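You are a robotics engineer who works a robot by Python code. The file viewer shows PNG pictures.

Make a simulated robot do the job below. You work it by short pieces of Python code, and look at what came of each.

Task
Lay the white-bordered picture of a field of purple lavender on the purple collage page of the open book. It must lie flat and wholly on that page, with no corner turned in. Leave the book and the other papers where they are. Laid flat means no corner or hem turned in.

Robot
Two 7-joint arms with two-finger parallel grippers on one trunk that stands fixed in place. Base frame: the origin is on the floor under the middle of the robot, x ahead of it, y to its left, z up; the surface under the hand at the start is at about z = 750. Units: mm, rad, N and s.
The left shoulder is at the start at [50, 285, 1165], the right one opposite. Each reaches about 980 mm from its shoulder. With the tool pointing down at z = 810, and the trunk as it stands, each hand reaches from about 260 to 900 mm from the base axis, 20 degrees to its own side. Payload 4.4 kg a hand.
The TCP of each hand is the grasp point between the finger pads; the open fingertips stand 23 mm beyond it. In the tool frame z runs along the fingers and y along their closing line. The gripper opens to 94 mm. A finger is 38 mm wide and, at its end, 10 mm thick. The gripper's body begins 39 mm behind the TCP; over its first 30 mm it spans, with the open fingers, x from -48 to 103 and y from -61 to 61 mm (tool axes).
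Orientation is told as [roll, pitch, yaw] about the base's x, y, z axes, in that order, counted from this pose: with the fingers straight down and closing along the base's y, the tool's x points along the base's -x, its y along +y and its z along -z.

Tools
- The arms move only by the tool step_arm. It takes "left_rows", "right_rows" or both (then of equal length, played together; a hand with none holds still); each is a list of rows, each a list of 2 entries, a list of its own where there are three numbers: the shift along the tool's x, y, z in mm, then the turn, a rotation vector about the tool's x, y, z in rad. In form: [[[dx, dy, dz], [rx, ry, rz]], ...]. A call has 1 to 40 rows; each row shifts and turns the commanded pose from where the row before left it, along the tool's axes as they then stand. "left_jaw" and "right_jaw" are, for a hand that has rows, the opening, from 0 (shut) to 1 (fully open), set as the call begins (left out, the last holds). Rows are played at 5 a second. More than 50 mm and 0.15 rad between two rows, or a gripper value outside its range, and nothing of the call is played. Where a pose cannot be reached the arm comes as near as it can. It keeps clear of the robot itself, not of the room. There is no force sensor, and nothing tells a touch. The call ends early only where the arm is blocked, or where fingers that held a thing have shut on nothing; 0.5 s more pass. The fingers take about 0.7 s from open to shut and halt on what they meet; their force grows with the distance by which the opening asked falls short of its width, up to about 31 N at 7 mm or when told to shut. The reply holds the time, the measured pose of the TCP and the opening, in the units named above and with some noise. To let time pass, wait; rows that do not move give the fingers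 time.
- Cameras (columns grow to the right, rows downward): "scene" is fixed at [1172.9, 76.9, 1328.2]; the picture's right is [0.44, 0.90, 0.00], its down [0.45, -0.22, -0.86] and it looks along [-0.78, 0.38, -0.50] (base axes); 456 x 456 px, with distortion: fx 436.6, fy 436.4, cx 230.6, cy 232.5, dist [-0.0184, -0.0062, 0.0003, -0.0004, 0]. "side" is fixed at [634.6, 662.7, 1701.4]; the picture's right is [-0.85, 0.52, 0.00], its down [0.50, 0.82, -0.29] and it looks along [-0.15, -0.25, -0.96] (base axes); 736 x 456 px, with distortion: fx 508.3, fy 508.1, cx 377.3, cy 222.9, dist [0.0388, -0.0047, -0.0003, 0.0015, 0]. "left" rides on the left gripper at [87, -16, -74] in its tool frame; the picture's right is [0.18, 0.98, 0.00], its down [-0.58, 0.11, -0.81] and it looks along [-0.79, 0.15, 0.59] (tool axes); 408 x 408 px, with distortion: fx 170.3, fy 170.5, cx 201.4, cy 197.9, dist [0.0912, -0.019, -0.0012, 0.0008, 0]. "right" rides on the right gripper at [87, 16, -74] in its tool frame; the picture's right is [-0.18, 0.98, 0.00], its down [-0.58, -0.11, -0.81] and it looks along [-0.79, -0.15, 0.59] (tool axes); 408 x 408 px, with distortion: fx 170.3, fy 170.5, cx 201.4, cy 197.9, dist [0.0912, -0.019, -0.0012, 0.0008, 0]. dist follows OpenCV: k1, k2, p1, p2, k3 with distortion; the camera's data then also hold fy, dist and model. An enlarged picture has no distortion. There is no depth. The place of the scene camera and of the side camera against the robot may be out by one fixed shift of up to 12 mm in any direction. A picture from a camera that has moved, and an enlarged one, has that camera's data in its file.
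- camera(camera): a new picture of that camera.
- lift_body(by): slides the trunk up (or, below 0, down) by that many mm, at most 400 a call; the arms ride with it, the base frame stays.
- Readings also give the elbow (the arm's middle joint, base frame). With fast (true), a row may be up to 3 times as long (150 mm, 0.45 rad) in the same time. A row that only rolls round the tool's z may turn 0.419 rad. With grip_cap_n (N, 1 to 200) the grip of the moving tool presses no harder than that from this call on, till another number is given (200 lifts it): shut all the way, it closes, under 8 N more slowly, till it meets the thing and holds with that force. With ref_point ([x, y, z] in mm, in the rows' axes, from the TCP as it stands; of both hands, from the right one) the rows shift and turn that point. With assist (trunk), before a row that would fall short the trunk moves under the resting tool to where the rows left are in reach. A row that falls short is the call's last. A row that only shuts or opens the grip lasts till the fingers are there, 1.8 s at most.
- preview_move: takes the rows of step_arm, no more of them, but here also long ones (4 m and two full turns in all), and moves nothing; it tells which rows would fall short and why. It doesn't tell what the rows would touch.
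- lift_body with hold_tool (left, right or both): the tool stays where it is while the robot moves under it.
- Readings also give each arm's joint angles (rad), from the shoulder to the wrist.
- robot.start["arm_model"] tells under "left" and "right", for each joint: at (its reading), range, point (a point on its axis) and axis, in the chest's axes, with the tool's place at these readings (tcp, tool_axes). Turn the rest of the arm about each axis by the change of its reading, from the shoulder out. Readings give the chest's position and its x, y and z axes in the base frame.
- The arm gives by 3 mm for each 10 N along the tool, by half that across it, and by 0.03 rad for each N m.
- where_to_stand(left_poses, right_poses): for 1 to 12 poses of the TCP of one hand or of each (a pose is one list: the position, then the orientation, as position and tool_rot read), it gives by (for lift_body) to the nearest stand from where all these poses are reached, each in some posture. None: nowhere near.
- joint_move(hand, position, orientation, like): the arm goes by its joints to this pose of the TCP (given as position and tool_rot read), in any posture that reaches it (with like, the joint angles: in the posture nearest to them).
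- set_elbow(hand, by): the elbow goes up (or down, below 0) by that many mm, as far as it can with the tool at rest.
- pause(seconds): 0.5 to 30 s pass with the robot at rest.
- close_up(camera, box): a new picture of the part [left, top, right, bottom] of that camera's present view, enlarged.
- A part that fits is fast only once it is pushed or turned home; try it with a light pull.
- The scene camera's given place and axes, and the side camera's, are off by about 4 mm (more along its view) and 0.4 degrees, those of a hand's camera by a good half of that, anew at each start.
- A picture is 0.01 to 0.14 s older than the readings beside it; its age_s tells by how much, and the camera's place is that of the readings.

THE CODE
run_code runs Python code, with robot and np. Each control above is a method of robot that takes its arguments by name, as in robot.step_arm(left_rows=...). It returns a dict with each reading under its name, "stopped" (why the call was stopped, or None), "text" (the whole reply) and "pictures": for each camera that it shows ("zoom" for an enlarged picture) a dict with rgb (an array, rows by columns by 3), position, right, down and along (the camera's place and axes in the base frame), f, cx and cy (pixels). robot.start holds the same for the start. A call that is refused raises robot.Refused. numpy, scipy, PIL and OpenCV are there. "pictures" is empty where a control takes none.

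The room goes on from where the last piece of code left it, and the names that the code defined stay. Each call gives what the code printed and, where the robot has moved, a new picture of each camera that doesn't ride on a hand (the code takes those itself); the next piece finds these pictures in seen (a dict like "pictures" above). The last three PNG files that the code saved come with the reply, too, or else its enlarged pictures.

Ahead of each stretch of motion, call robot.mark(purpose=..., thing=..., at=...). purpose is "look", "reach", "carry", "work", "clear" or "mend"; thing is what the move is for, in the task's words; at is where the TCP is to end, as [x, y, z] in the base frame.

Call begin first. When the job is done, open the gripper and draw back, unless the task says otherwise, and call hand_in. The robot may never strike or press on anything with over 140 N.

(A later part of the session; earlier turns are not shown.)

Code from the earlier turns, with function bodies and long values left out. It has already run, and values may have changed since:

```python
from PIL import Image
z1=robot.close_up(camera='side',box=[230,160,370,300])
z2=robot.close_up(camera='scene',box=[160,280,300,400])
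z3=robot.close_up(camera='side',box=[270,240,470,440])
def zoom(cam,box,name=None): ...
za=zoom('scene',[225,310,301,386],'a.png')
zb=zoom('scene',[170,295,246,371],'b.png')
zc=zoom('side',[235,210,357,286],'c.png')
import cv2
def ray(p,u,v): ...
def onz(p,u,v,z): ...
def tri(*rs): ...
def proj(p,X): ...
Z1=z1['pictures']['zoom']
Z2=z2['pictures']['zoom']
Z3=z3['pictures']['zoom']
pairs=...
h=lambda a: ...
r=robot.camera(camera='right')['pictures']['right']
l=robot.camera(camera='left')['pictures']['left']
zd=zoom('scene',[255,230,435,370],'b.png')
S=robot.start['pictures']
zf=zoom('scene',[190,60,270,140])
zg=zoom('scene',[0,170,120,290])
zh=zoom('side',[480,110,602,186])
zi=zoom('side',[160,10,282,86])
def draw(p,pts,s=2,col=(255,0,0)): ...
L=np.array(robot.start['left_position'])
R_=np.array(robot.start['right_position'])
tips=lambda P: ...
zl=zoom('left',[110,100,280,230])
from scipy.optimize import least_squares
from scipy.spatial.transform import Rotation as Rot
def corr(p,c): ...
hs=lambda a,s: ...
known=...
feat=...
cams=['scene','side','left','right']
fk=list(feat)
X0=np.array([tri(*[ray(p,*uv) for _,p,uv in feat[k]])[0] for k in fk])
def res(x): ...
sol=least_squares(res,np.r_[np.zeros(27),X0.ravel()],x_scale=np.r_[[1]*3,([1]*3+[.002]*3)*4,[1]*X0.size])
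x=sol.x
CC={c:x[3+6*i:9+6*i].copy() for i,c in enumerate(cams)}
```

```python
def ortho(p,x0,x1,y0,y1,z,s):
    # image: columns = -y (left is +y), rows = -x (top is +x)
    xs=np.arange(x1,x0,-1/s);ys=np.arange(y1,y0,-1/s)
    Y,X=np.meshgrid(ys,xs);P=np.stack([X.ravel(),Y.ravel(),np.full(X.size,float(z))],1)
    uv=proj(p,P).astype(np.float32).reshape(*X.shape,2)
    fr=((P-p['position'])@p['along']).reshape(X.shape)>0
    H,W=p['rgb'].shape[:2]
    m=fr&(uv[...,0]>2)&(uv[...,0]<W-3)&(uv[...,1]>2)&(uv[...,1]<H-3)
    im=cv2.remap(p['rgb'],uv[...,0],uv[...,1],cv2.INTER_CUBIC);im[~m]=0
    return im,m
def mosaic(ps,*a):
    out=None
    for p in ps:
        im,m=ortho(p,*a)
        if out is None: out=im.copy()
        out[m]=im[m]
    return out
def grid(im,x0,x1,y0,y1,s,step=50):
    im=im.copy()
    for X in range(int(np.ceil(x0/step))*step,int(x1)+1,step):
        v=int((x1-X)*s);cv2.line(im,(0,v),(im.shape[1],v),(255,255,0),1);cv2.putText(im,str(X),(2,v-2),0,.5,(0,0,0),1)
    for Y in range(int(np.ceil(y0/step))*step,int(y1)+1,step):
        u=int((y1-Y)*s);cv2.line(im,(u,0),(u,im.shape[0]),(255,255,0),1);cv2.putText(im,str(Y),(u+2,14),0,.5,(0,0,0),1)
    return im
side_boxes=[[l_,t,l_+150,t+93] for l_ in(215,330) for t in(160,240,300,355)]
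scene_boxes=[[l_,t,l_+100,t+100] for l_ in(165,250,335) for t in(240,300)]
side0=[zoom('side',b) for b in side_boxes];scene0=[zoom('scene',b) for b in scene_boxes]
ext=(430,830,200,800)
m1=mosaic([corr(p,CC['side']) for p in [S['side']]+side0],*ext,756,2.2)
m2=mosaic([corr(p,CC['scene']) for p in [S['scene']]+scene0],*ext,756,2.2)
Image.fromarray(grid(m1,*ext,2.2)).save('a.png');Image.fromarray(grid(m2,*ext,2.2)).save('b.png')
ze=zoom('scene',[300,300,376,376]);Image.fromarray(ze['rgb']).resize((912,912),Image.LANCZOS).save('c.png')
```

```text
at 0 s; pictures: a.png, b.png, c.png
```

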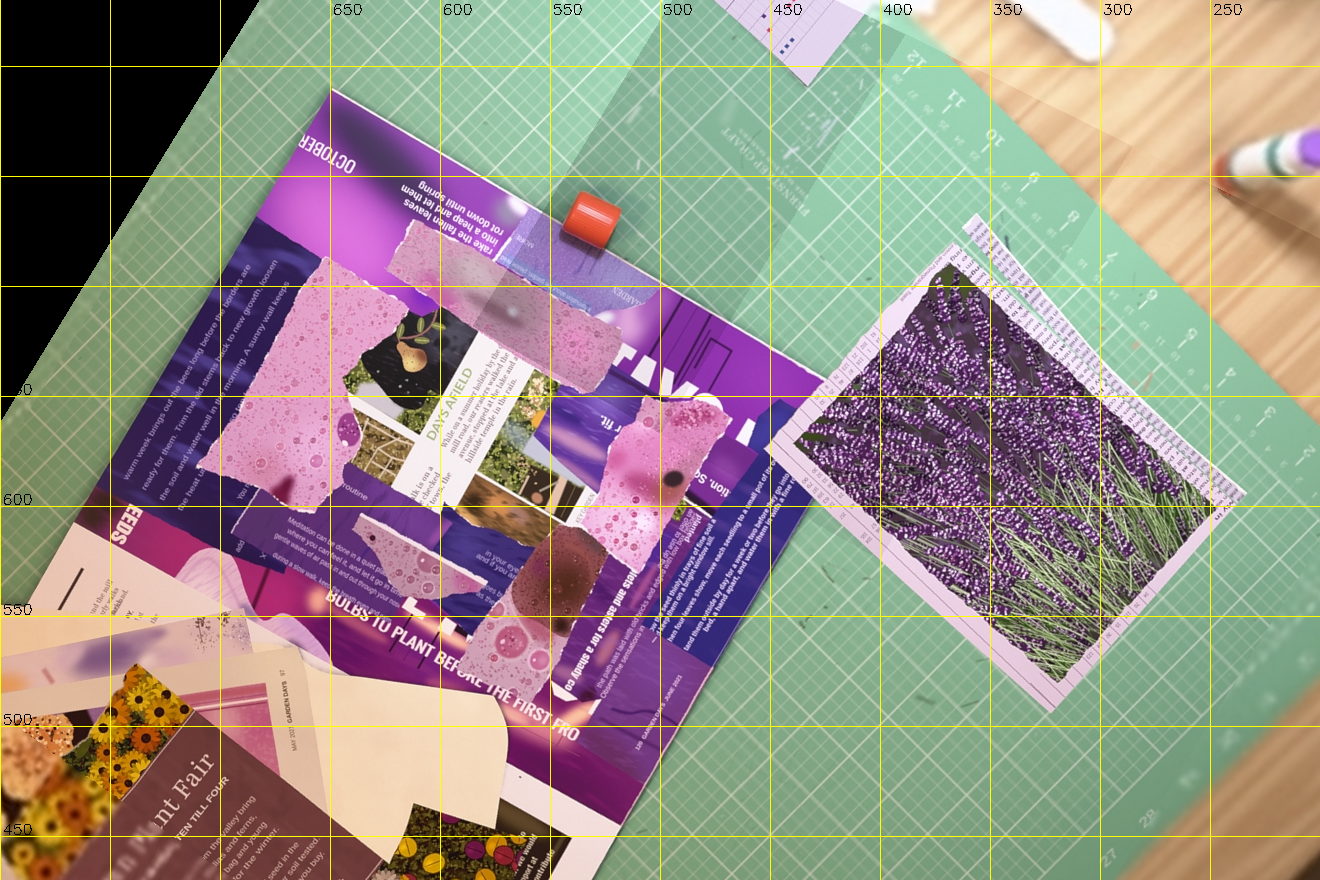

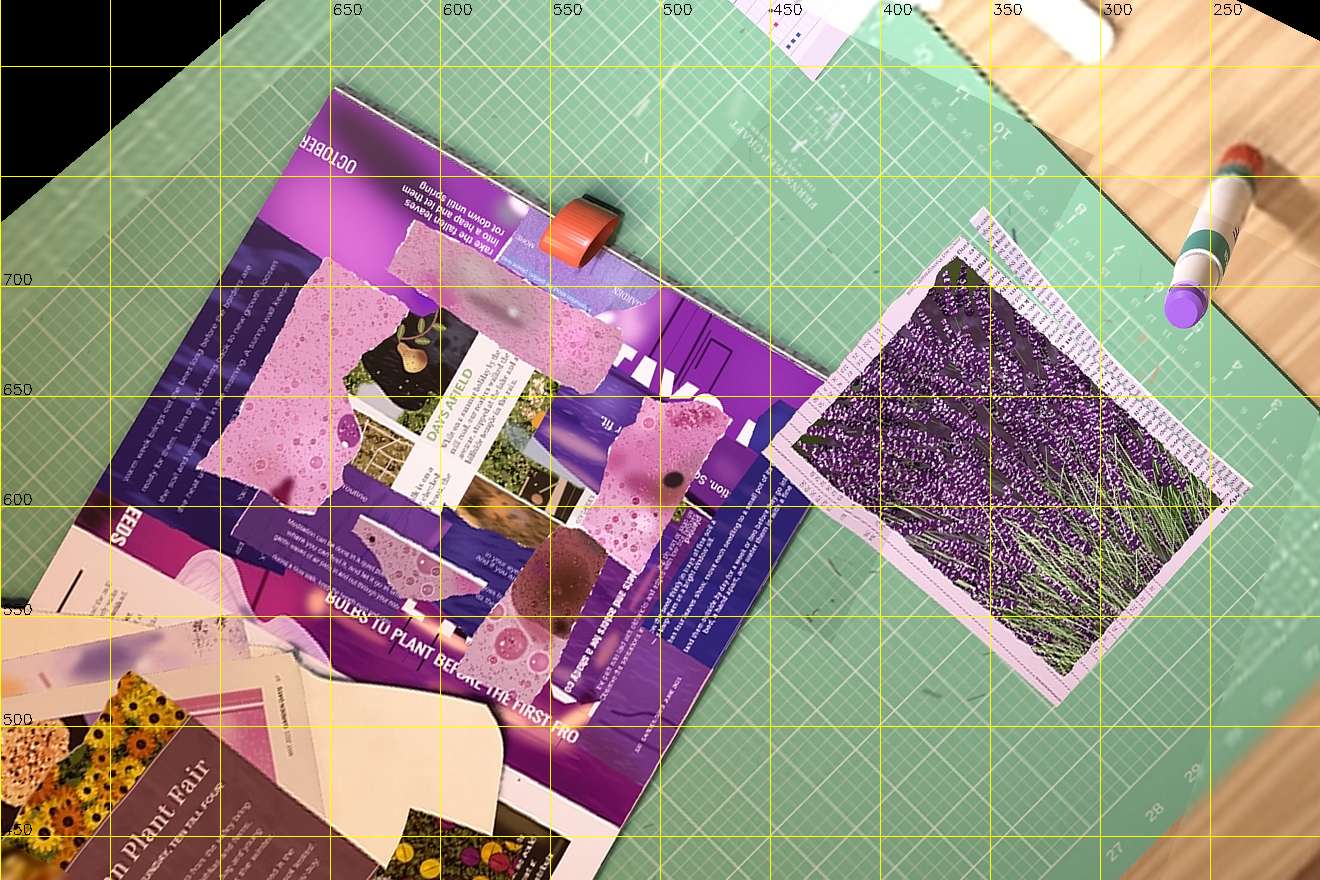

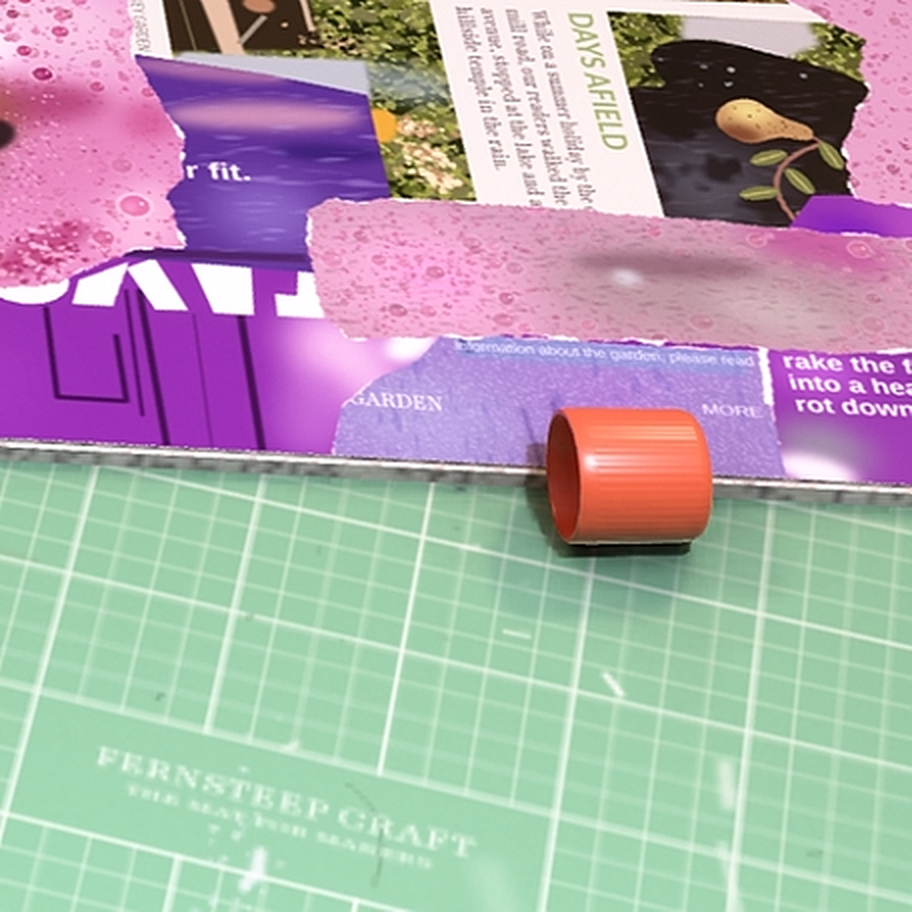

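```python
def gray(im):
    g=cv2.cvtColor(im,cv2.COLOR_RGB2GRAY).astype(np.float32);return cv2.GaussianBlur(g,(0,0),0.8)-cv2.GaussianBlur(g,(0,0),6)
def match(ga,gb,v,u,w,sr):
    if v-w-sr<0 or u-w-sr<0 or v+w+sr+1>ga.shape[0] or u+w+sr+1>ga.shape[1]:return None
    t=ga[v-w:v+w+1,u-w:u+w+1]
    if t.std()<2:return None
    c=cv2.matchTemplate(gb[v-w-sr:v+w+sr+1,u-w-sr:u+w+sr+1],t,cv2.TM_CCOEFF_NORMED)
    i,j=np.unravel_index(c.argmax(),c.shape)
    if i in(0,2*sr) or j in(0,2*sr):return None
    q=lambda a,b,c_:(a-c_)/(2*(a-2*b+c_))
    return i-sr+q(c[i-1,j],c[i,j],c[i+1,j]),j-sr+q(c[i,j-1],c[i,j],c[i,j+1]),c[i,j]
def stereo(ma,oa,mb,ob,ext,z,s,pts,w=12,sr=18,th=.6):
    ga,gb=gray(ma),gray(mb);out=[]
    for X,Y in pts:
        v=int(round((ext[1]-X)*s));u=int(round((ext[3]-Y)*s));m=match(ga,gb,v,u,w,sr)
        if m is None or m[2]<th: out.append([np.nan]*4);continue
        Pa=np.array([ext[1]-v/s,ext[3]-u/s,z]);Pb=Pa-[m[0]/s,m[1]/s,0]
        n=lambda d:d/np.linalg.norm(d)
        P,e=tri((oa,n(Pa-oa)),(ob,n(Pb-ob)));out.append([*P,e[0]*2])
    return np.array(out)
Os=corr(S['side'],CC['side'])['position'];Oc=corr(S['scene'],CC['scene'])['position']
xs=np.arange(780,480,-15);ys=np.arange(720,230,-15)
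H=stereo(m1,Os,m2,Oc,ext,756,2.2,[(a,b) for a in xs for b in ys]).reshape(len(xs),len(ys),4)
print('    ',' '.join('%4d'%y for y in ys))
for X,row in zip(xs,H):print(X,'',' '.join('%4.1f'%(p[2]-750) if p[3]<1.5 else '   .' for p in row))
```

```text
720  705  690  675  660  645  630  615  600  585  570  555  540  525  510  495  480  465  450  435  420  405  390  375  360  345  330  315  300  285  270  255  240
780     .    .  2.3  2.2  6.8  5.0    .  2.2  2.2  2.0  2.1  2.0  2.0  2.0  2.3  2.0  2.1  2.0  2.1  2.0  2.1  2.0  2.0  2.1    .    . -2.4 -0.2  8.8  6.3    . 10.8 -1.8
765     .  6.7  2.2  2.3  5.8  5.8    .    .  5.1  2.2  2.0  2.1  2.0  2.1  2.1  2.1  2.1  2.1  2.1  2.1  2.0  2.1  2.0  2.0  2.1  2.1  1.7    .  2.7    .    .    .  9.7
750   2.4  2.3  2.4  2.2    .  5.8    .  5.9  5.8    .    .  2.1  2.1  2.2  2.2  2.1  2.1  2.1  2.1  2.2  2.2  7.3  2.2  2.2  2.1  2.1  2.1    .    .    .  0.1    .    .
735   2.4  2.4  7.0    .    .    .    .  5.9  5.8  5.9  6.1  4.9    .    .  2.2  2.2  2.2  2.1  2.2  2.1  2.1  2.2  2.2  2.1  2.2  2.1  2.1  2.1    . -0.5  6.6    .    .
720   2.4  2.3  6.4  5.8  6.0    .    .  5.8  5.9  5.9  5.8  5.9    .  5.0  2.2  2.2  2.2  2.2  2.1  2.2 -3.0  2.2  2.2  2.2  2.3  2.3  2.1  2.1    .    .    .    .    .
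705   2.4  6.9  5.9  6.2  5.8  6.0  5.9  5.9  5.9  5.9  6.0  6.0    .  5.9    .    .  2.2  2.3  2.2  2.2  2.2  2.3  2.2  2.3  2.4  2.3  2.3  2.2  2.0    .    .    .    .
690   2.4  6.2  6.1  5.9  6.1  6.1  6.0  6.1  5.9  6.0  6.0  6.0  6.0  5.9  5.9  5.5    .  2.2  2.3  2.3  2.4  2.2  2.9  2.4  2.4  2.4  2.3  2.3  2.2  2.0    .    . -1.3
675   6.9  6.2  6.1  5.8  6.1  6.1  6.2  6.0  6.0  5.8  6.2  6.0  6.0  6.0  6.1  7.0  6.2    .    .  2.4  2.3  4.1  3.0  2.6  2.4  2.4  2.4  2.5  2.3  2.2    .  2.4    .
660   6.2  6.2  6.2  6.2  6.2  6.2  6.1  6.1  5.7  6.1  6.1  6.1  6.0  6.1  6.0  6.2  6.1  5.5    .    .  1.5  5.8  3.6  2.6  2.5  2.5  2.5  2.4  2.5  2.3  2.2  2.3  2.3
645   6.2  6.2  6.2  6.2  6.2  6.2  6.1  6.2  6.2  6.2  6.2  6.1  6.1  6.1  6.2  6.1  6.1  6.2  6.2  7.2  6.7  6.3  4.7  2.9  2.5  2.6  2.6  2.5  2.5  2.5  2.3  2.3  2.3
630   6.3  6.3  6.3  6.3  6.3  6.3  6.2  6.2  6.2  6.2  6.2  6.2  6.1  6.2  6.1  6.2  6.2  6.1  7.5  7.2  6.8  6.1  4.1  2.9  2.7  2.6  2.6  2.6  2.6  2.5  2.5  2.4  2.3
615   6.3  6.3  6.3  6.3  6.3  6.3  6.3  6.3  6.2  6.3  6.3  6.2  6.3  6.2  6.2  6.2  6.2  6.2  7.6    .  7.1  5.6  3.7  3.0  2.8  2.7  2.6  2.6  2.6  2.6  2.6  2.6  2.4
600   6.4    .  6.2  6.3  6.4  6.2  6.5  6.3  6.3  6.3  6.3  6.3  6.4  6.3  6.3  6.2  6.3  6.2  6.2  7.5  6.7  5.0  3.7  3.3  2.9  2.8  2.7  2.7  2.6  2.6  2.6  2.6  2.5
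585   6.3  6.4  6.3  6.3  6.4  6.4  6.3  6.5  6.4  6.4  6.3  6.3  6.2  6.3  6.3  6.3  6.3  6.3  6.3  2.6  5.5  4.6  3.9  3.4  3.0  2.8  2.8  2.7  2.7  2.7  2.7  2.7  2.5
570   6.6  6.5  6.5  6.5  6.5  6.5  6.4  6.5  6.3  6.4  6.4  6.3  6.4  6.3  6.3  6.3  6.3  6.3  2.9  2.6  2.7 10.0    .  3.4  3.0  2.9  2.7  2.8  2.8  2.7  2.8  2.5  2.4
555     .  7.5  6.7  6.5  6.5  6.6  6.5  6.5  6.6  6.5  6.4  6.5  6.3  6.4  6.3  6.3  6.3  6.5  2.7  2.8  2.6  2.7  3.0  3.4  3.1  2.9  2.8  2.8  2.7  2.8  2.6  2.5  2.5
540   7.6  7.5  7.4 -0.7  6.6  6.8  6.5  6.6  6.6  6.5  6.5  6.5  6.6  6.5  6.4  6.4  6.4  2.8  2.8  2.7    .  2.7  2.6  2.6  3.0  2.9  2.9  2.8  2.9  2.6  2.6  2.4 12.9
525   8.5    .  9.2  8.1    .    .    .  7.7  6.6  6.6  6.6  6.6  6.5  6.6  6.6  6.5  6.4  2.8  2.8  2.8  2.7  2.6  2.8  2.6  2.7  2.9  2.9  2.9  2.7  2.6  2.5  2.5    .
510   8.3  7.9  7.8  8.0  7.4    .    .    .    .    .    .  6.6  6.7  6.7  6.4  6.5  3.2  2.9  2.9  2.9  2.7  2.8  2.6  2.8  2.9  2.9  2.8  2.9  2.7  2.9    .  2.7  8.6
495   8.3  8.1  8.0  7.9    .    .    .    .    .    .  8.9  6.7  6.7  6.7  6.6  6.9  2.9  2.9  2.9  3.0  2.9  3.0  2.8 -2.0  2.8  2.8  3.0  2.8 -2.2    .  2.8 10.1  3.9
at 0 s; pictures: none, as the robot has not moved
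```

```python
R0=np.diag([-1.,1,-1])
def Rof(rpy): return Rot.from_euler('xyz',rpy).as_matrix()@R0
def rows_for(p,Rm,poses):
    rows=[]
    for q,Rq in poses:
        rows.append([list(map(float,Rm.T@(q-p))),list(map(float,Rot.from_matrix(Rm.T@Rq).as_rotvec()))]);p,Rm=q,Rq
    return rows
def bez(cp,t):
    cp=[np.array(c,float) for c in cp]
    while len(cp)>1: cp=[a*(1-t)+b*t for a,b in zip(cp,cp[1:])]
    return cp[0]
def arclen(cp):
    ts=np.linspace(0,1,400);P=np.array([bez(cp,t) for t in ts]);s=np.r_[0,np.cumsum(np.linalg.norm(np.diff(P,axis=0),axis=1))]
    return (lambda f: bez(cp,np.interp(f*s[-1],s,ts))),s[-1]
ease=lambda t:.5-.5*np.cos(np.pi*t)
c=robot.camera(camera='left');print(c['text'])
cmd_p=L.copy();cmd_R=Rof([0,0,0])
yaw0=np.radians(-37)
hover=np.array([633,423,795.])
f,ln=arclen([cmd_p,[520,450,1000],[633,423,900],hover]);N=17
poses=[(f(ease(i/N)),Rof([0,0,yaw0*ease(min(1,i/(N-3)))])) for i in range(1,N+1)]
rows=rows_for(cmd_p,cmd_R,poses);print(ln,max(np.linalg.norm(r_[0]) for r_ in rows))
pic=np.array([[605,236],[505,321],[626,452],[721,366.]]);Q0=pic.mean(0);Pc=np.array([622,583.5]);e1=np.array([.86,-.51]);e2=np.array([.51,.86])
r2=lambda a:np.array([[np.cos(a),-np.sin(a)],[np.sin(a),np.cos(a)]])
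g,ln2=arclen([Q0,Q0-55*e1+50*e2,Pc-120*e2,Pc]);th=np.radians(11.3)
im=m1.copy();px=lambda P:np.int32(np.round(np.stack([(ext[3]-P[:,1])*2.2,(ext[1]-P[:,0])*2.2],1)))
dr=[]
for t in np.linspace(0,1,7):
    a=th*t;P=(pic-Q0)@r2(a).T+g(t);cv2.polylines(im,[px(P)],True,(255,255,0),1)
    F=r2(a)@(hover[:2]-Q0)+g(t);dr.append((np.r_[F,779],Rof([0,0,yaw0+a])))
    cv2.polylines(im,[px(np.array([[19,10],[19,-10],[-19,-10],[-19,10]])@r2(yaw0+a).T+F)],True,(0,255,255),2)
Image.fromarray(im).save('a.png')
print(robot.preview_move(left_rows=rows_for(cmd_p,cmd_R,poses+dr))['text'])
```

```text
taken
461.3269226104462 42.55719482614512
every row is in reach
at 0 s; pictures: scene, side, a.png
```

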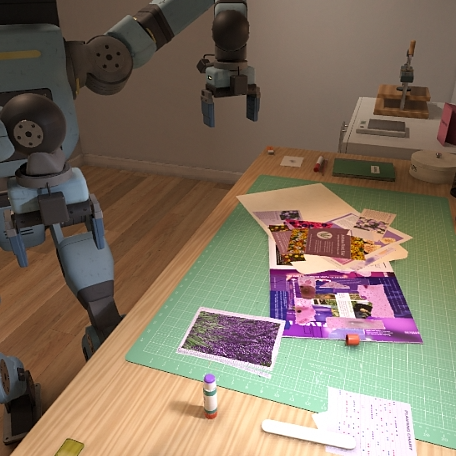

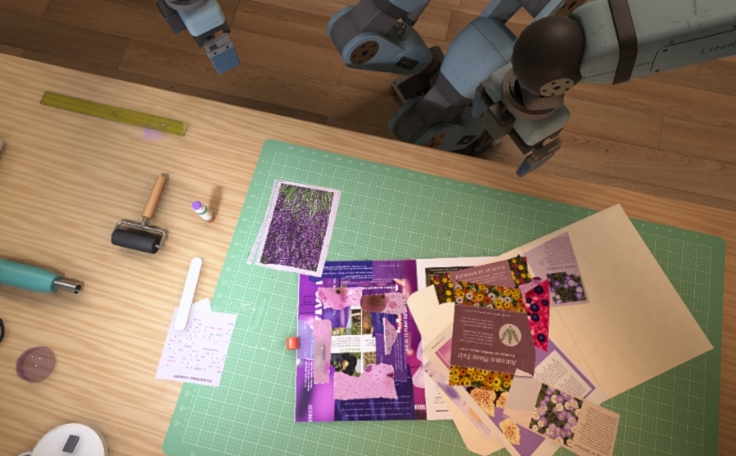

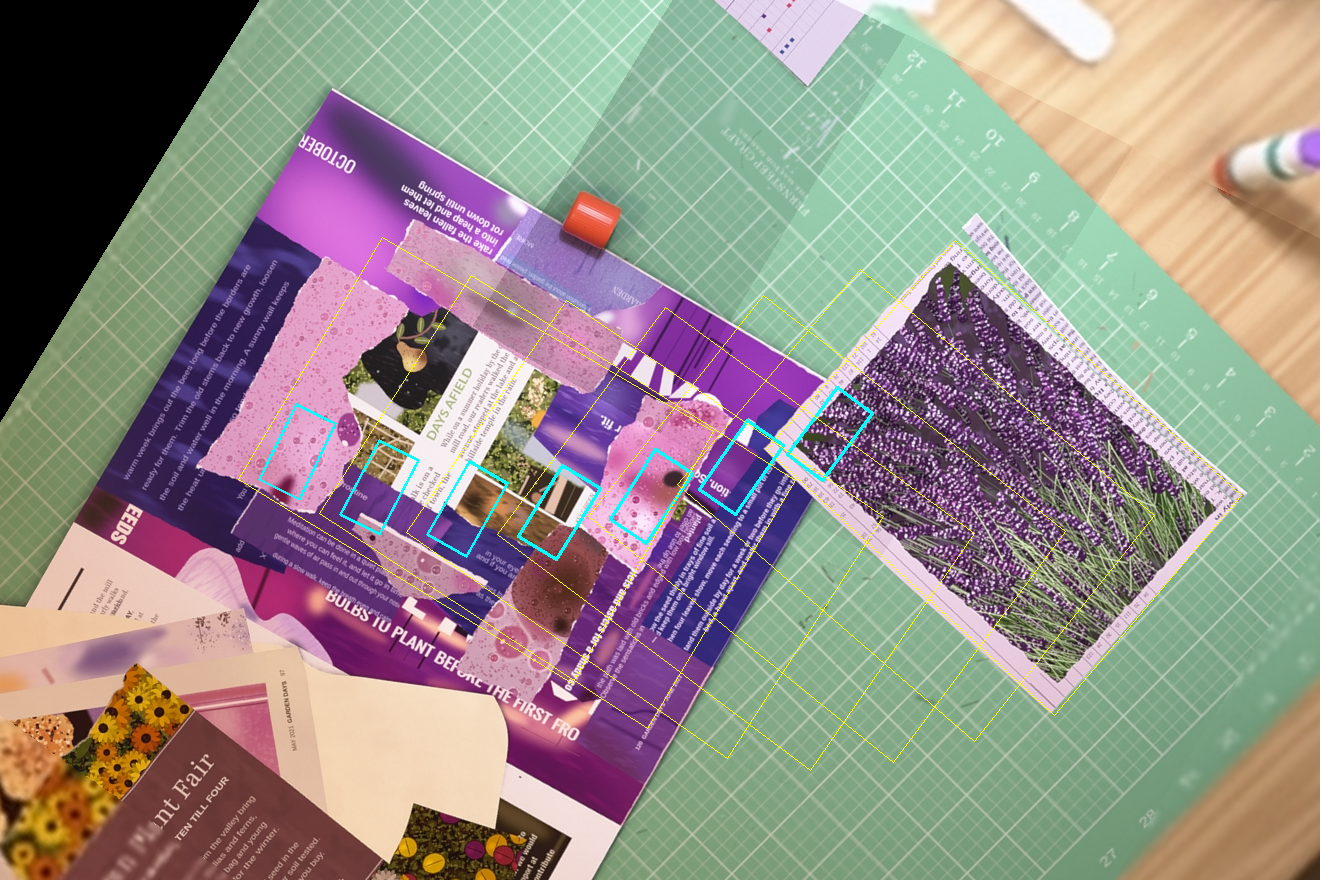

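```python
def go(poses,**kw):
    global cmd_p,cmd_R,last
    last=robot.step_arm(left_rows=rows_for(cmd_p,cmd_R,poses),**kw)
    cmd_p,cmd_R=poses[-1]
    print('cmd',cmd_p,'stopped',last['stopped']);print(last['text'])
    return last
hover=np.array([633,424,790.])
f,ln=arclen([cmd_p,[520,450,1000],[633,424,900],hover]);N=17
poses=[(f(ease(i/N)),Rof([0,0,yaw0*ease(min(1,i/(N-3)))])) for i in range(1,N+1)]
robot.mark(purpose='reach',thing='picture of a field of purple lavender',at=[633,424,780])
go(poses,left_jaw=0)
l1=robot.camera(camera='left')['pictures']['left'];print({a:b for a,b in l1.items() if a!='rgb'})
Image.fromarray(l1['rgb']).resize((816,816),Image.LANCZOS).save('a.png')
s1=zoom('scene',[238,282,314,358]);Image.fromarray(s1['rgb']).resize((912,912),Image.LANCZOS).save('b.png')
l1z=zoom('left',[120,80,280,240]);Image.fromarray(l1z['rgb']).resize((816,816),Image.LANCZOS).save('c.png')
```

```text
cmd [633. 424. 790.] stopped None
t: 4.8
left_position: [633.8, 423.7, 789.6]
left_tool_rot: [0.002, 0.004, -0.643]
left_width: 0.0
left_joint angles: [0.84, 0.855, -0.983, 1.461, 1.119, -1.52, -0.164]
left_elbow: [272.5, 592.7, 984.9]
right_position: [583.7, 83.6, 1019.3]
right_tool_rot: [0.0, 0.001, -0.001]
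right_width: 94.0
right_joint angles: [1.553, 0.082, -1.508, 1.415, -1.597, 1.628, -1.808]
right_elbow: [467.2, -301.6, 1156.7]
left joints allow a turn about the tool's z of: [2.793, -4.363]
trunk travel left (down, up): [-244.0, 319.0]
chest position: [-0.9, -0.5, 1165.9]
chest axes: [[1.0, 0.0, -0.0001], [0.0, 1.0, 0.0], [0.0001, 0.0, 1.0]]
{'position': array([555.1, 462.6, 862.2]), 'right': array([0.44, 0.9 , 0.  ]), 'down': array([ 0.53, -0.26,  0.8 ]), 'along': array([ 0.72, -0.36, -0.59]), 'f': 170.3, 'cx': 201.4, 'cy': 197.9, 'fy': 170.5, 'dist': array([ 0.09, -0.02, -0.  ,  0.  ,  0.  ]), 'model': 'radial', 'age_s': 0.033}
at 5 s; pictures: scene, side, a.png, b.png, c.png
```

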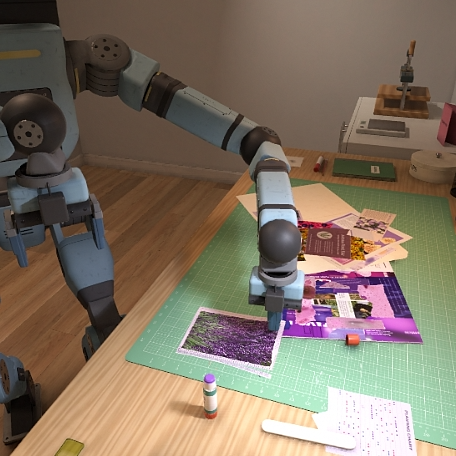

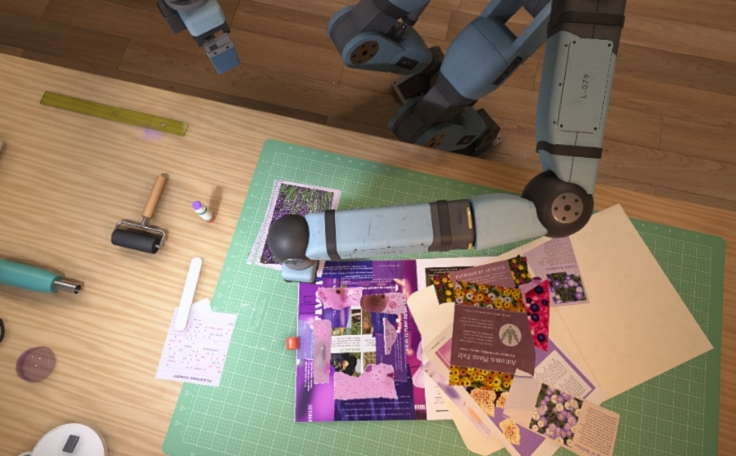

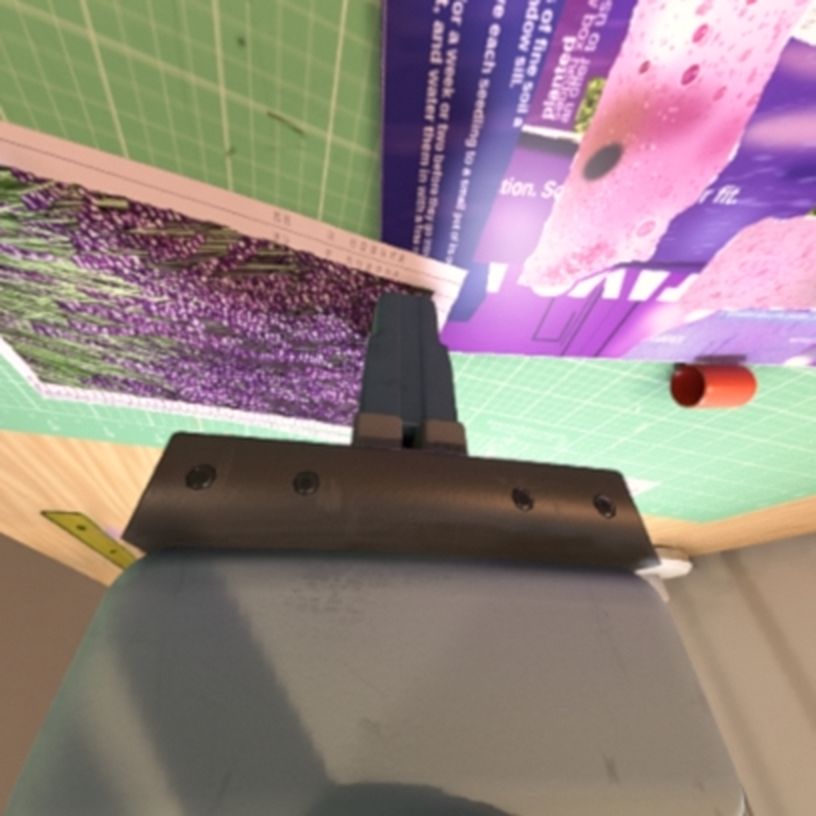

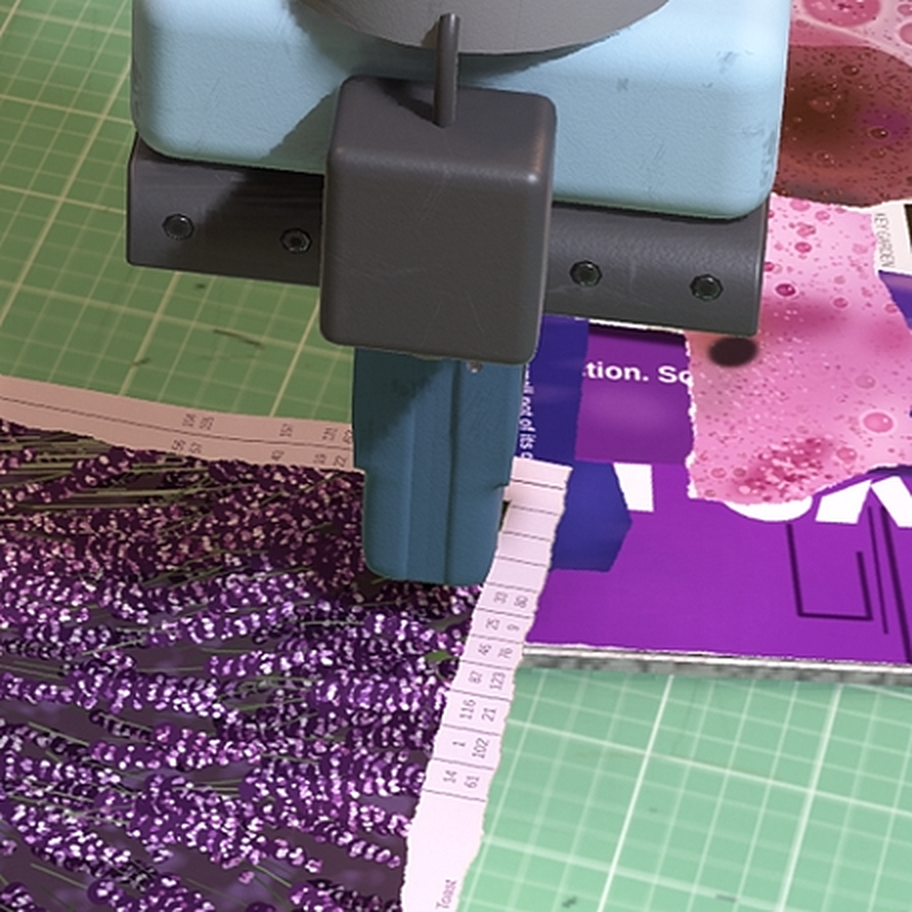

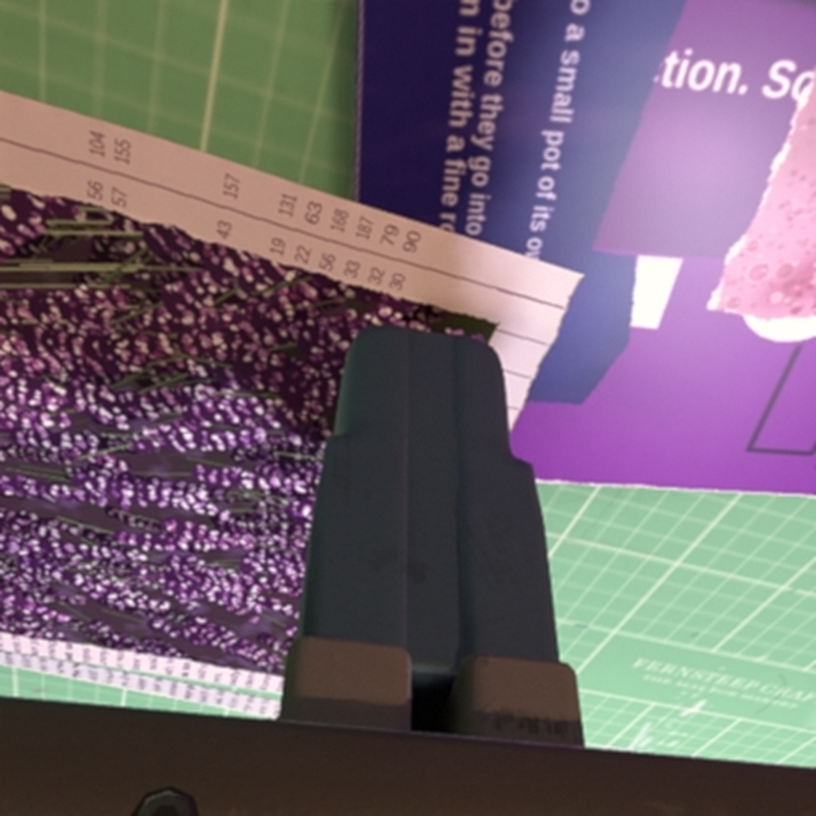

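```python
def onpage(P,m=0):
    d=np.array(P)[...,:2]-Pc;return (abs(d@e1)<110-m)&(abs(d@e2)<141-m)
Hf=H.reshape(-1,4);ok=(Hf[:,3]<1.5)&onpage(Hf,12)&(abs(Hf[:,2]-756.2)<.6)
pl=np.linalg.lstsq(np.c_[Hf[ok,:2]-Pc,np.ones(ok.sum())],Hf[ok,2],rcond=None)[0];print('plane',pl*[1000,1000,1])
zpage=lambda P:(np.array(P)[...,:2]-Pc)@pl[:2]+pl[2]
G1=gray(m1)
def pnp(p,c0=np.zeros(6),excl=None,verbose=True):
    c=c0.copy()
    for it,sr in enumerate((20,8,5)):
        q=corr(p,c);im,m=ortho(q,*ext,756,2.2);gb=gray(im);me=cv2.erode(m.astype(np.uint8),np.ones((35,35),np.uint8))>0
        Xs=[];us=[]
        for v in range(30,im.shape[0]-30,12):
            for u in range(30,im.shape[1]-30,12):
                P=np.array([ext[1]-v/2.2,ext[3]-u/2.2,756])
                if not me[v,u] or not onpage(P,8) or np.linalg.norm(P-q['position'])>200 and p['position'][2]<1000:continue
                if excl is not None and cv2.pointPolygonTest(np.float32(excl),(P[0],P[1]),True)>-9:continue
                mm=match(G1,gb,v,u,12,sr)
                if mm is None or mm[2]<.75:continue
                us.append(proj(q,P-[mm[0]/2.2,mm[1]/2.2,0])[0]);d=P-Os;Xs.append(Os+d*(zpage(P)-Os[2])/d[2])
        Xs=np.array(Xs);us=np.array(us);dd=np.linalg.norm(Xs-q['position'],axis=1)[:,None]
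        so=least_squares(lambda c:np.r_[((proj(corr(p,c),Xs)-us)/p['f']*dd/.15).ravel(),c[3:]/.01],c,loss='soft_l1',x_scale=[1]*3+[.01]*3);c=so.x
    if verbose:print(len(Xs),'med res',np.median(abs(so.fun))*.15,c[:3],np.degrees(c[3:]))
    return c
cl1=pnp(l1,excl=pic);cl1z=pnp(l1z,cl1,excl=pic)
Pm=np.array(last['left_position']);Rm=Rof(last['left_tool_rot']);tx=Rm[:,0]
ra=ray(corr(l1z,cl1z),*hs((408,330),2));rb=ray(corr(s1,CC['scene']),*hs((427,584),2))
for z in range(763,771):
    a=ra[0]+ra[1]*(z-ra[0][2])/ra[1][2];b=rb[0]+rb[1]*(z-rb[0][2])/rb[1][2];print(z,a,b,(a-b)@tx)
print('cam in tool',Rm.T@(l1['position']-Pm), 'tip px nominal',proj(l1z,Pm+Rm@[19,0,23])*2+.5)
zt=zoom('left',[170,115,238,183]);Image.fromarray(np.uint8(255*(zt['rgb']/255)**.6)).resize((816,816),Image.LANCZOS).save('a.png')
Image.fromarray(np.uint8(255*(s1['rgb'][200:320,160:280]/255)**.7)).resize((960,960),Image.LANCZOS).save('b.png')
```

```text
plane [ -3.48   0.53 756.23]
259 med res 0.07000304546815278 [-1.96  2.05  1.63] [-0.1   0.24 -0.04]
38 med res 0.03266195862819052 [-2.03  2.05  1.12] [-0.12  0.19 -0.08]
763 [619.89 430.12 763.  ] [645.   414.04 763.  ] 29.738123459235734
764 [619.23 430.47 764.  ] [645.93 413.43 764.  ] 31.586536706414478
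765 [618.56 430.81 765.  ] [646.86 412.82 765.  ] 33.43494995359322
766 [617.89 431.16 766.  ] [647.79 412.22 766.  ] 35.283363200771866
767 [617.23 431.5  767.  ] [648.72 411.61 767.  ] 37.13177644795064
768 [616.56 431.85 768.  ] [649.65 411.   768.  ] 38.980189695129475
769 [615.9  432.19 769.  ] [650.58 410.39 769.  ] 40.82860294230819
770 [615.23 432.53 770.  ] [651.51 409.78 770.  ] 42.677016189486835
cam in tool [ 86.6  -15.91 -72.29] tip px nominal [[442.78 311.02]]
at 5 s; pictures: a.png, b.png
```

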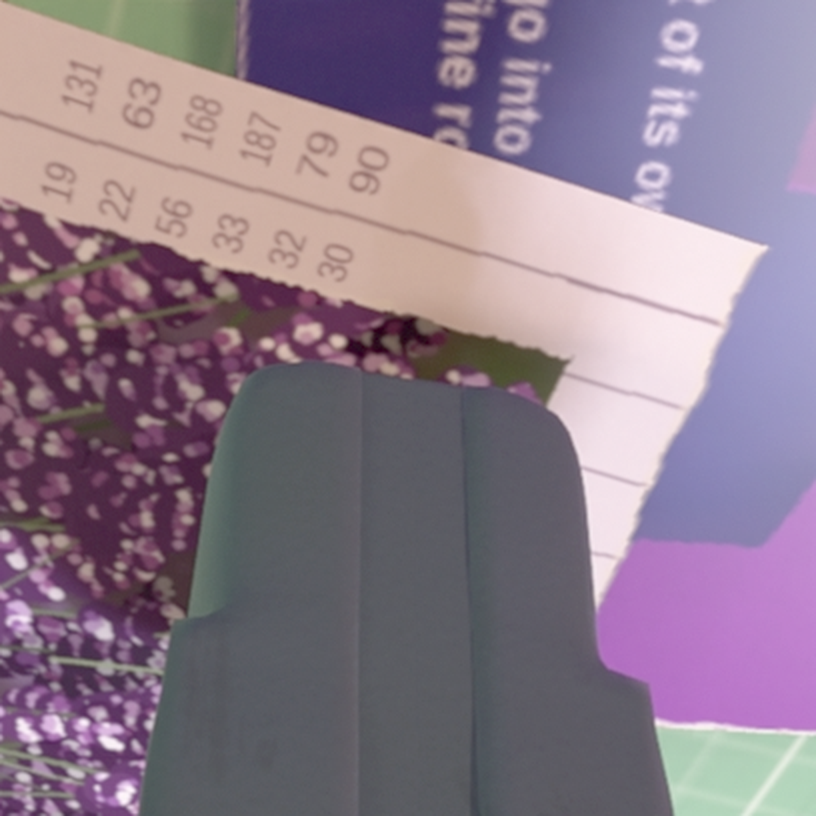

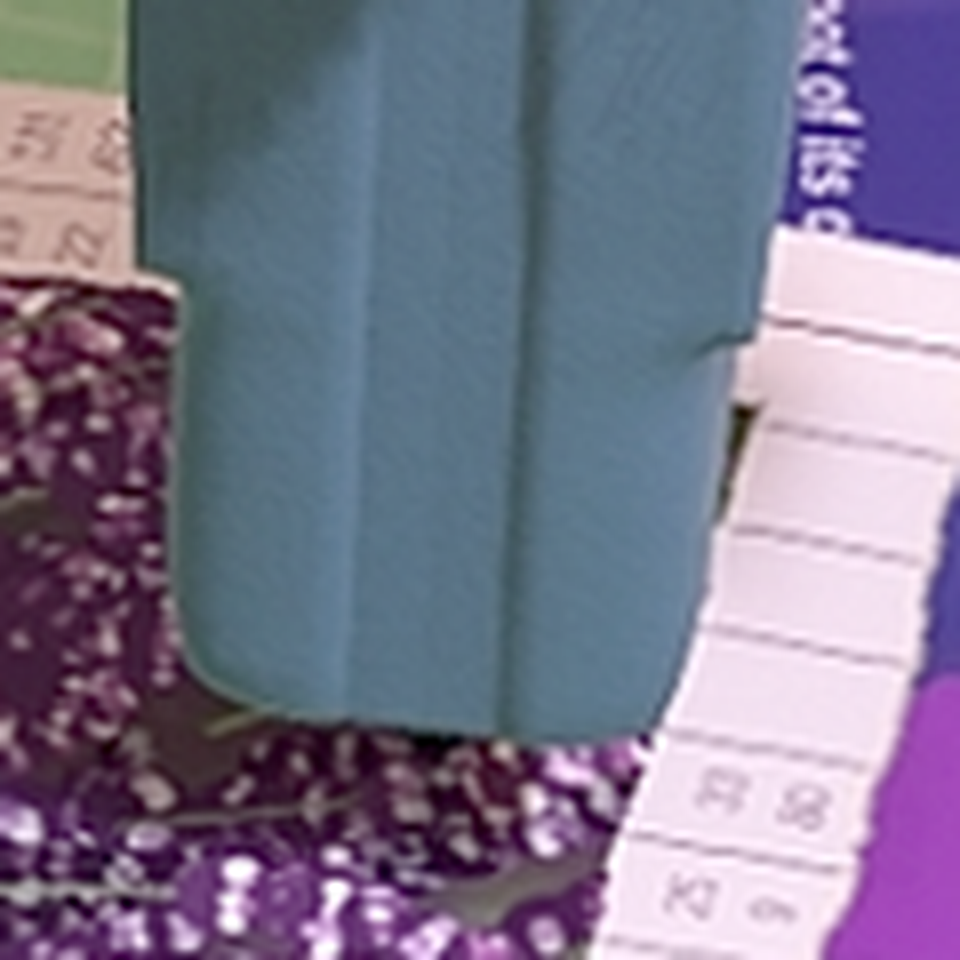

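```python
cam_hover=corr(l1,cl1)
tip_hover=np.array([633,421.7,766.6])
Rc=lambda q:np.stack([q['right'],q['down'],q['along']],1)
tip_in_cam=np.linalg.solve(Rc(cam_hover),tip_hover-cam_hover['position'])
p0=cmd_p.copy();p1=np.array([635.5,427,779.3])
go([(p0+(p1-p0)*np.array([a,a,b]),cmd_R) for a,b in((.6,.4),(1,.72),(1,.9),(1,1))])
def look(excl,box=[238,282,314,358]):
    global lc,cl,sc,lz
    lc=robot.camera(camera='left')['pictures']['left'];cl=pnp(lc,cl1,excl=excl);q=corr(lc,cl)
    tip=q['position']+Rc(q)@tip_in_cam;print('cam nominal',lc['position'],'tip (map)',tip,'above page',tip[2]-zpage(tip))
    sc=zoom('scene',box);Image.fromarray(sc['rgb']).resize((912,912),Image.LANCZOS).save('b.png')
    lz=zoom('left',[120,80,280,240]);Image.fromarray(np.hstack([lc['rgb'],lz['rgb']])).resize((1632,816),Image.LANCZOS).save('a.png')
    return tip
tip=look(pic)
```

```text
cmd [635.5 427.  779.3] stopped None
t: 5.8
left_position: [637.1, 426.8, 778.6]
left_tool_rot: [0.004, 0.002, -0.643]
left_width: 0.0
left_joint angles: [0.834, 0.846, -0.986, 1.436, 1.112, -1.503, -0.178]
left_elbow: [273.5, 589.9, 978.8]
right_position: [583.6, 83.6, 1019.4]
right_tool_rot: [0.0, 0.001, -0.001]
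right_width: 94.0
right_joint angles: [1.553, 0.082, -1.508, 1.415, -1.597, 1.628, -1.808]
right_elbow: [467.2, -301.6, 1156.7]
left joints allow a turn about the tool's z of: [2.793, -4.363]
trunk travel left (down, up): [-244.0, 319.0]
chest position: [-1.1, -0.5, 1165.9]
chest axes: [[1.0, 0.0, 0.0001], [0.0, 1.0, 0.0], [-0.0001, 0.0, 1.0]]
255 med res 0.05991922661269569 [-2.08  2.68  0.25] [-0.11  0.19 -0.11]
cam nominal [557.7 465.2 853.6] tip (map) [635.69 424.94 756.79] above page 0.6977222971170249
at 6 s; pictures: scene, side, b.png, a.png
```

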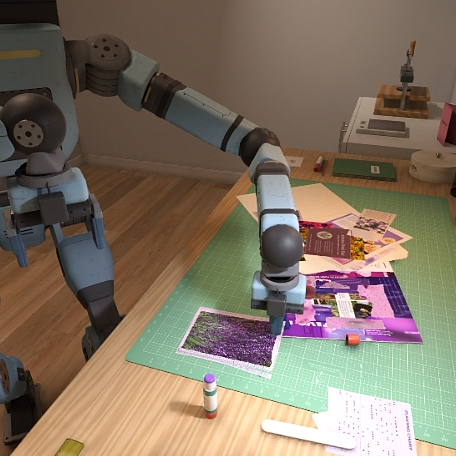

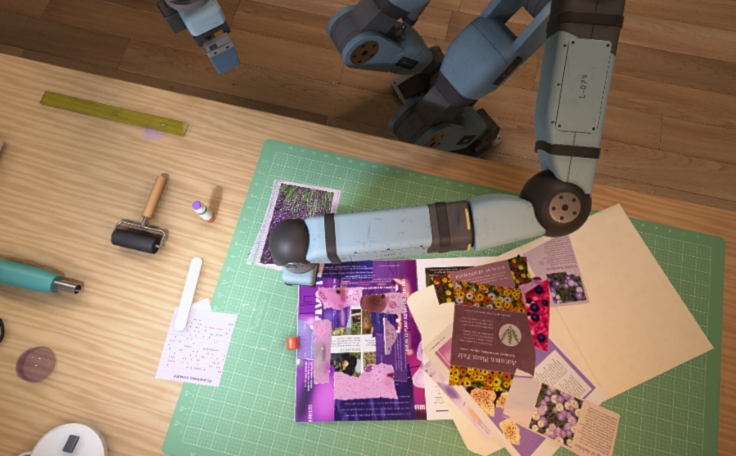

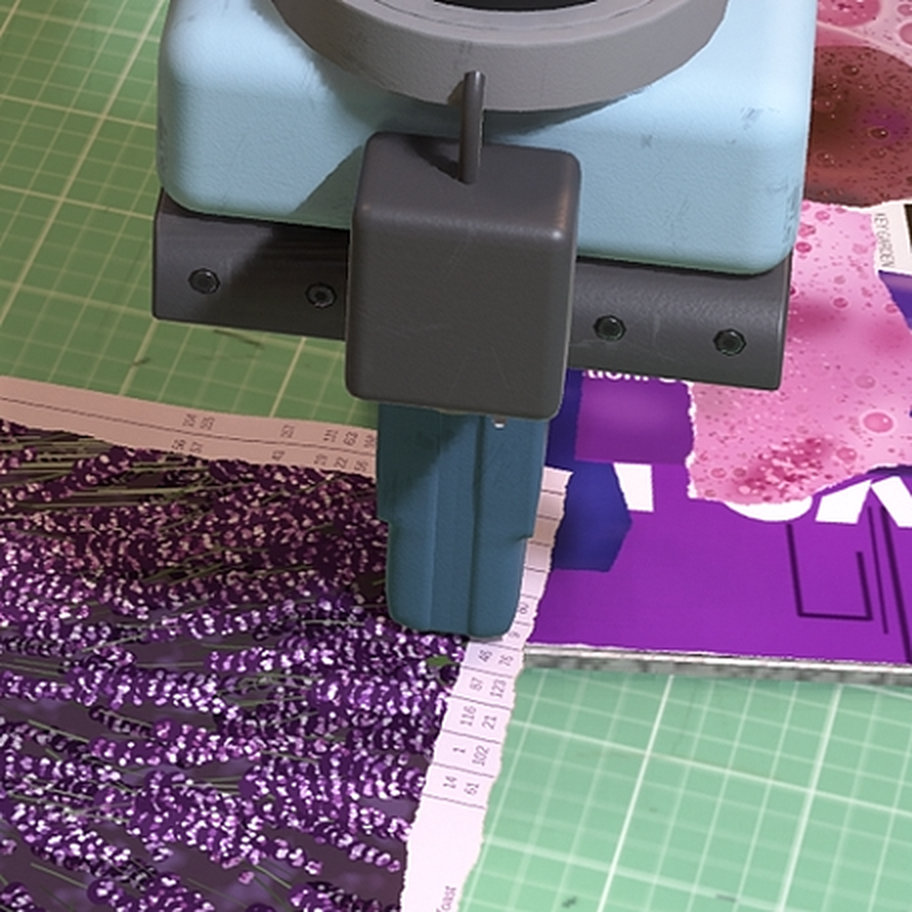

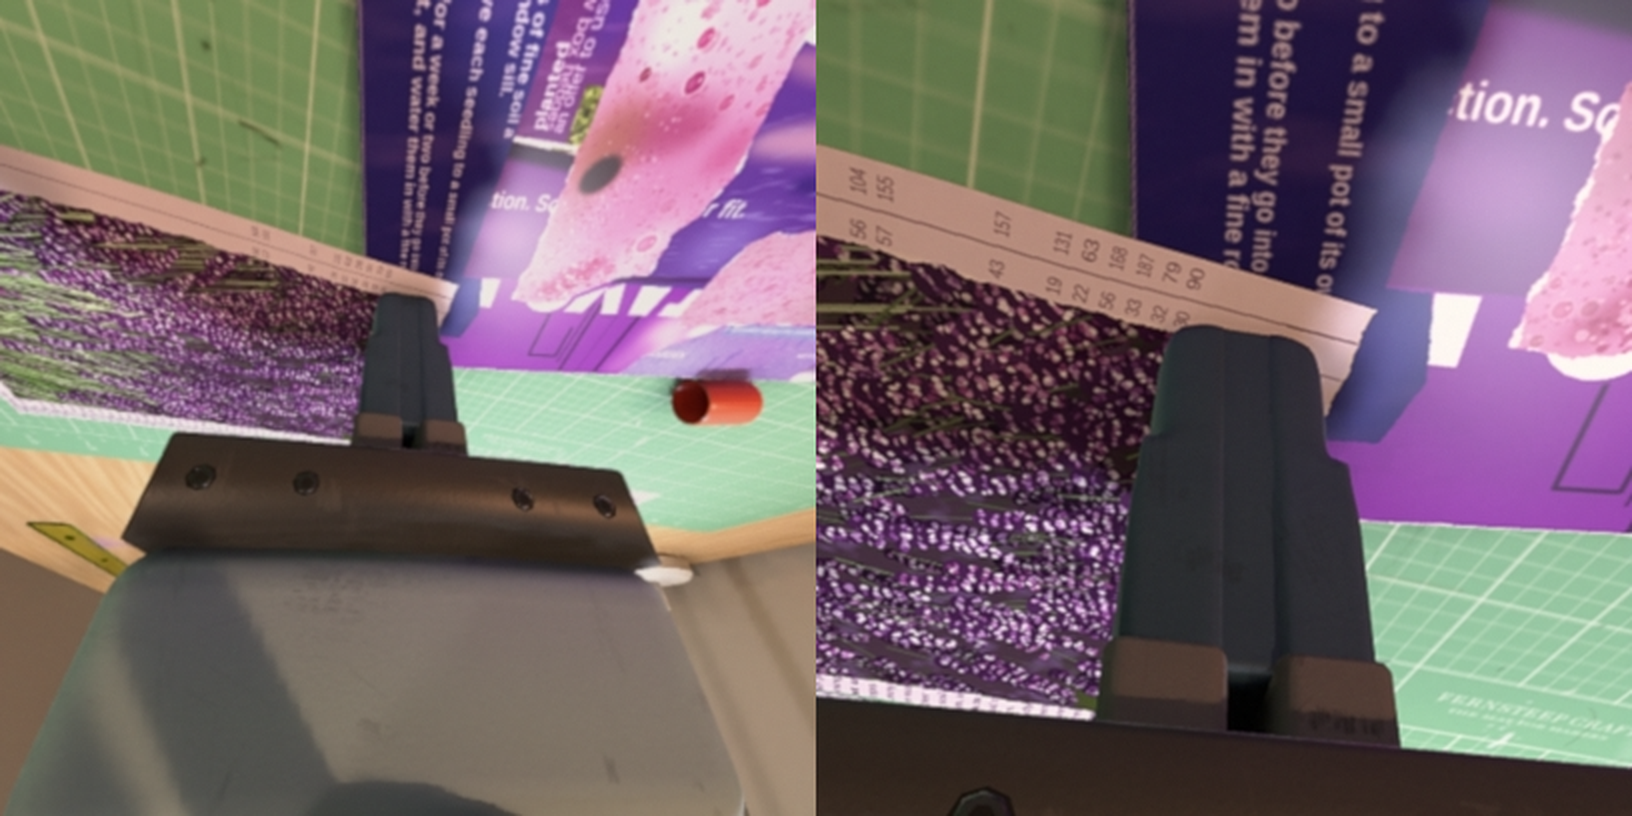

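```python
F0=cmd_p[:2].copy()
def dragpose(t,z):
    a=th*t;return (np.r_[r2(a)@(F0-Q0)+g(t),z],Rof([0,0,yaw0+a]))
picat=lambda t:(pic-Q0)@r2(th*t).T+g(t)
print(ln2,dragpose(1,779.3)[0])
robot.mark(purpose='carry',thing='picture of a field of purple lavender',at=[float(v) for v in dragpose(1,779.3)[0]])
t1=30/ln2
go([dragpose(t1*ease(i/6),779.3) for i in range(1,7)])
tip=look(cv2.convexHull(np.float32(np.vstack([pic,picat(t1)]))),[170,250,330,410])
```

```text
250.2714086266438 [626.53 669.3  779.3 ]
cmd [624.41 456.06 779.3 ] stopped None
t: 7.4
left_position: [624.3, 457.0, 778.6]
left_tool_rot: [0.001, 0.001, -0.627]
left_width: 0.0
left_joint angles: [0.806, 0.902, -0.965, 1.45, 1.131, -1.482, -0.199]
left_elbow: [252.9, 604.8, 980.8]
right_position: [583.5, 83.5, 1019.5]
right_tool_rot: [0.0, 0.001, -0.001]
right_width: 94.0
right_joint angles: [1.553, 0.082, -1.508, 1.415, -1.597, 1.628, -1.808]
right_elbow: [467.2, -301.6, 1156.7]
left joints allow a turn about the tool's z of: [2.793, -4.363]
trunk travel left (down, up): [-244.0, 319.0]
chest position: [-1.3, -0.7, 1166.0]
chest axes: [[1.0, 0.0, 0.0003], [0.0, 1.0, 0.0002], [-0.0003, -0.0002, 1.0]]
356 med res 0.0819033660227383 [-1.68  0.79  1.47] [-0.11  0.23 -0.14]
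cam nominal [544.6 495.3 852.2] tip (map) [623.81 454.48 756.7 ] above page 0.5504754882016414
at 7 s; pictures: scene, side, b.png, a.png
```

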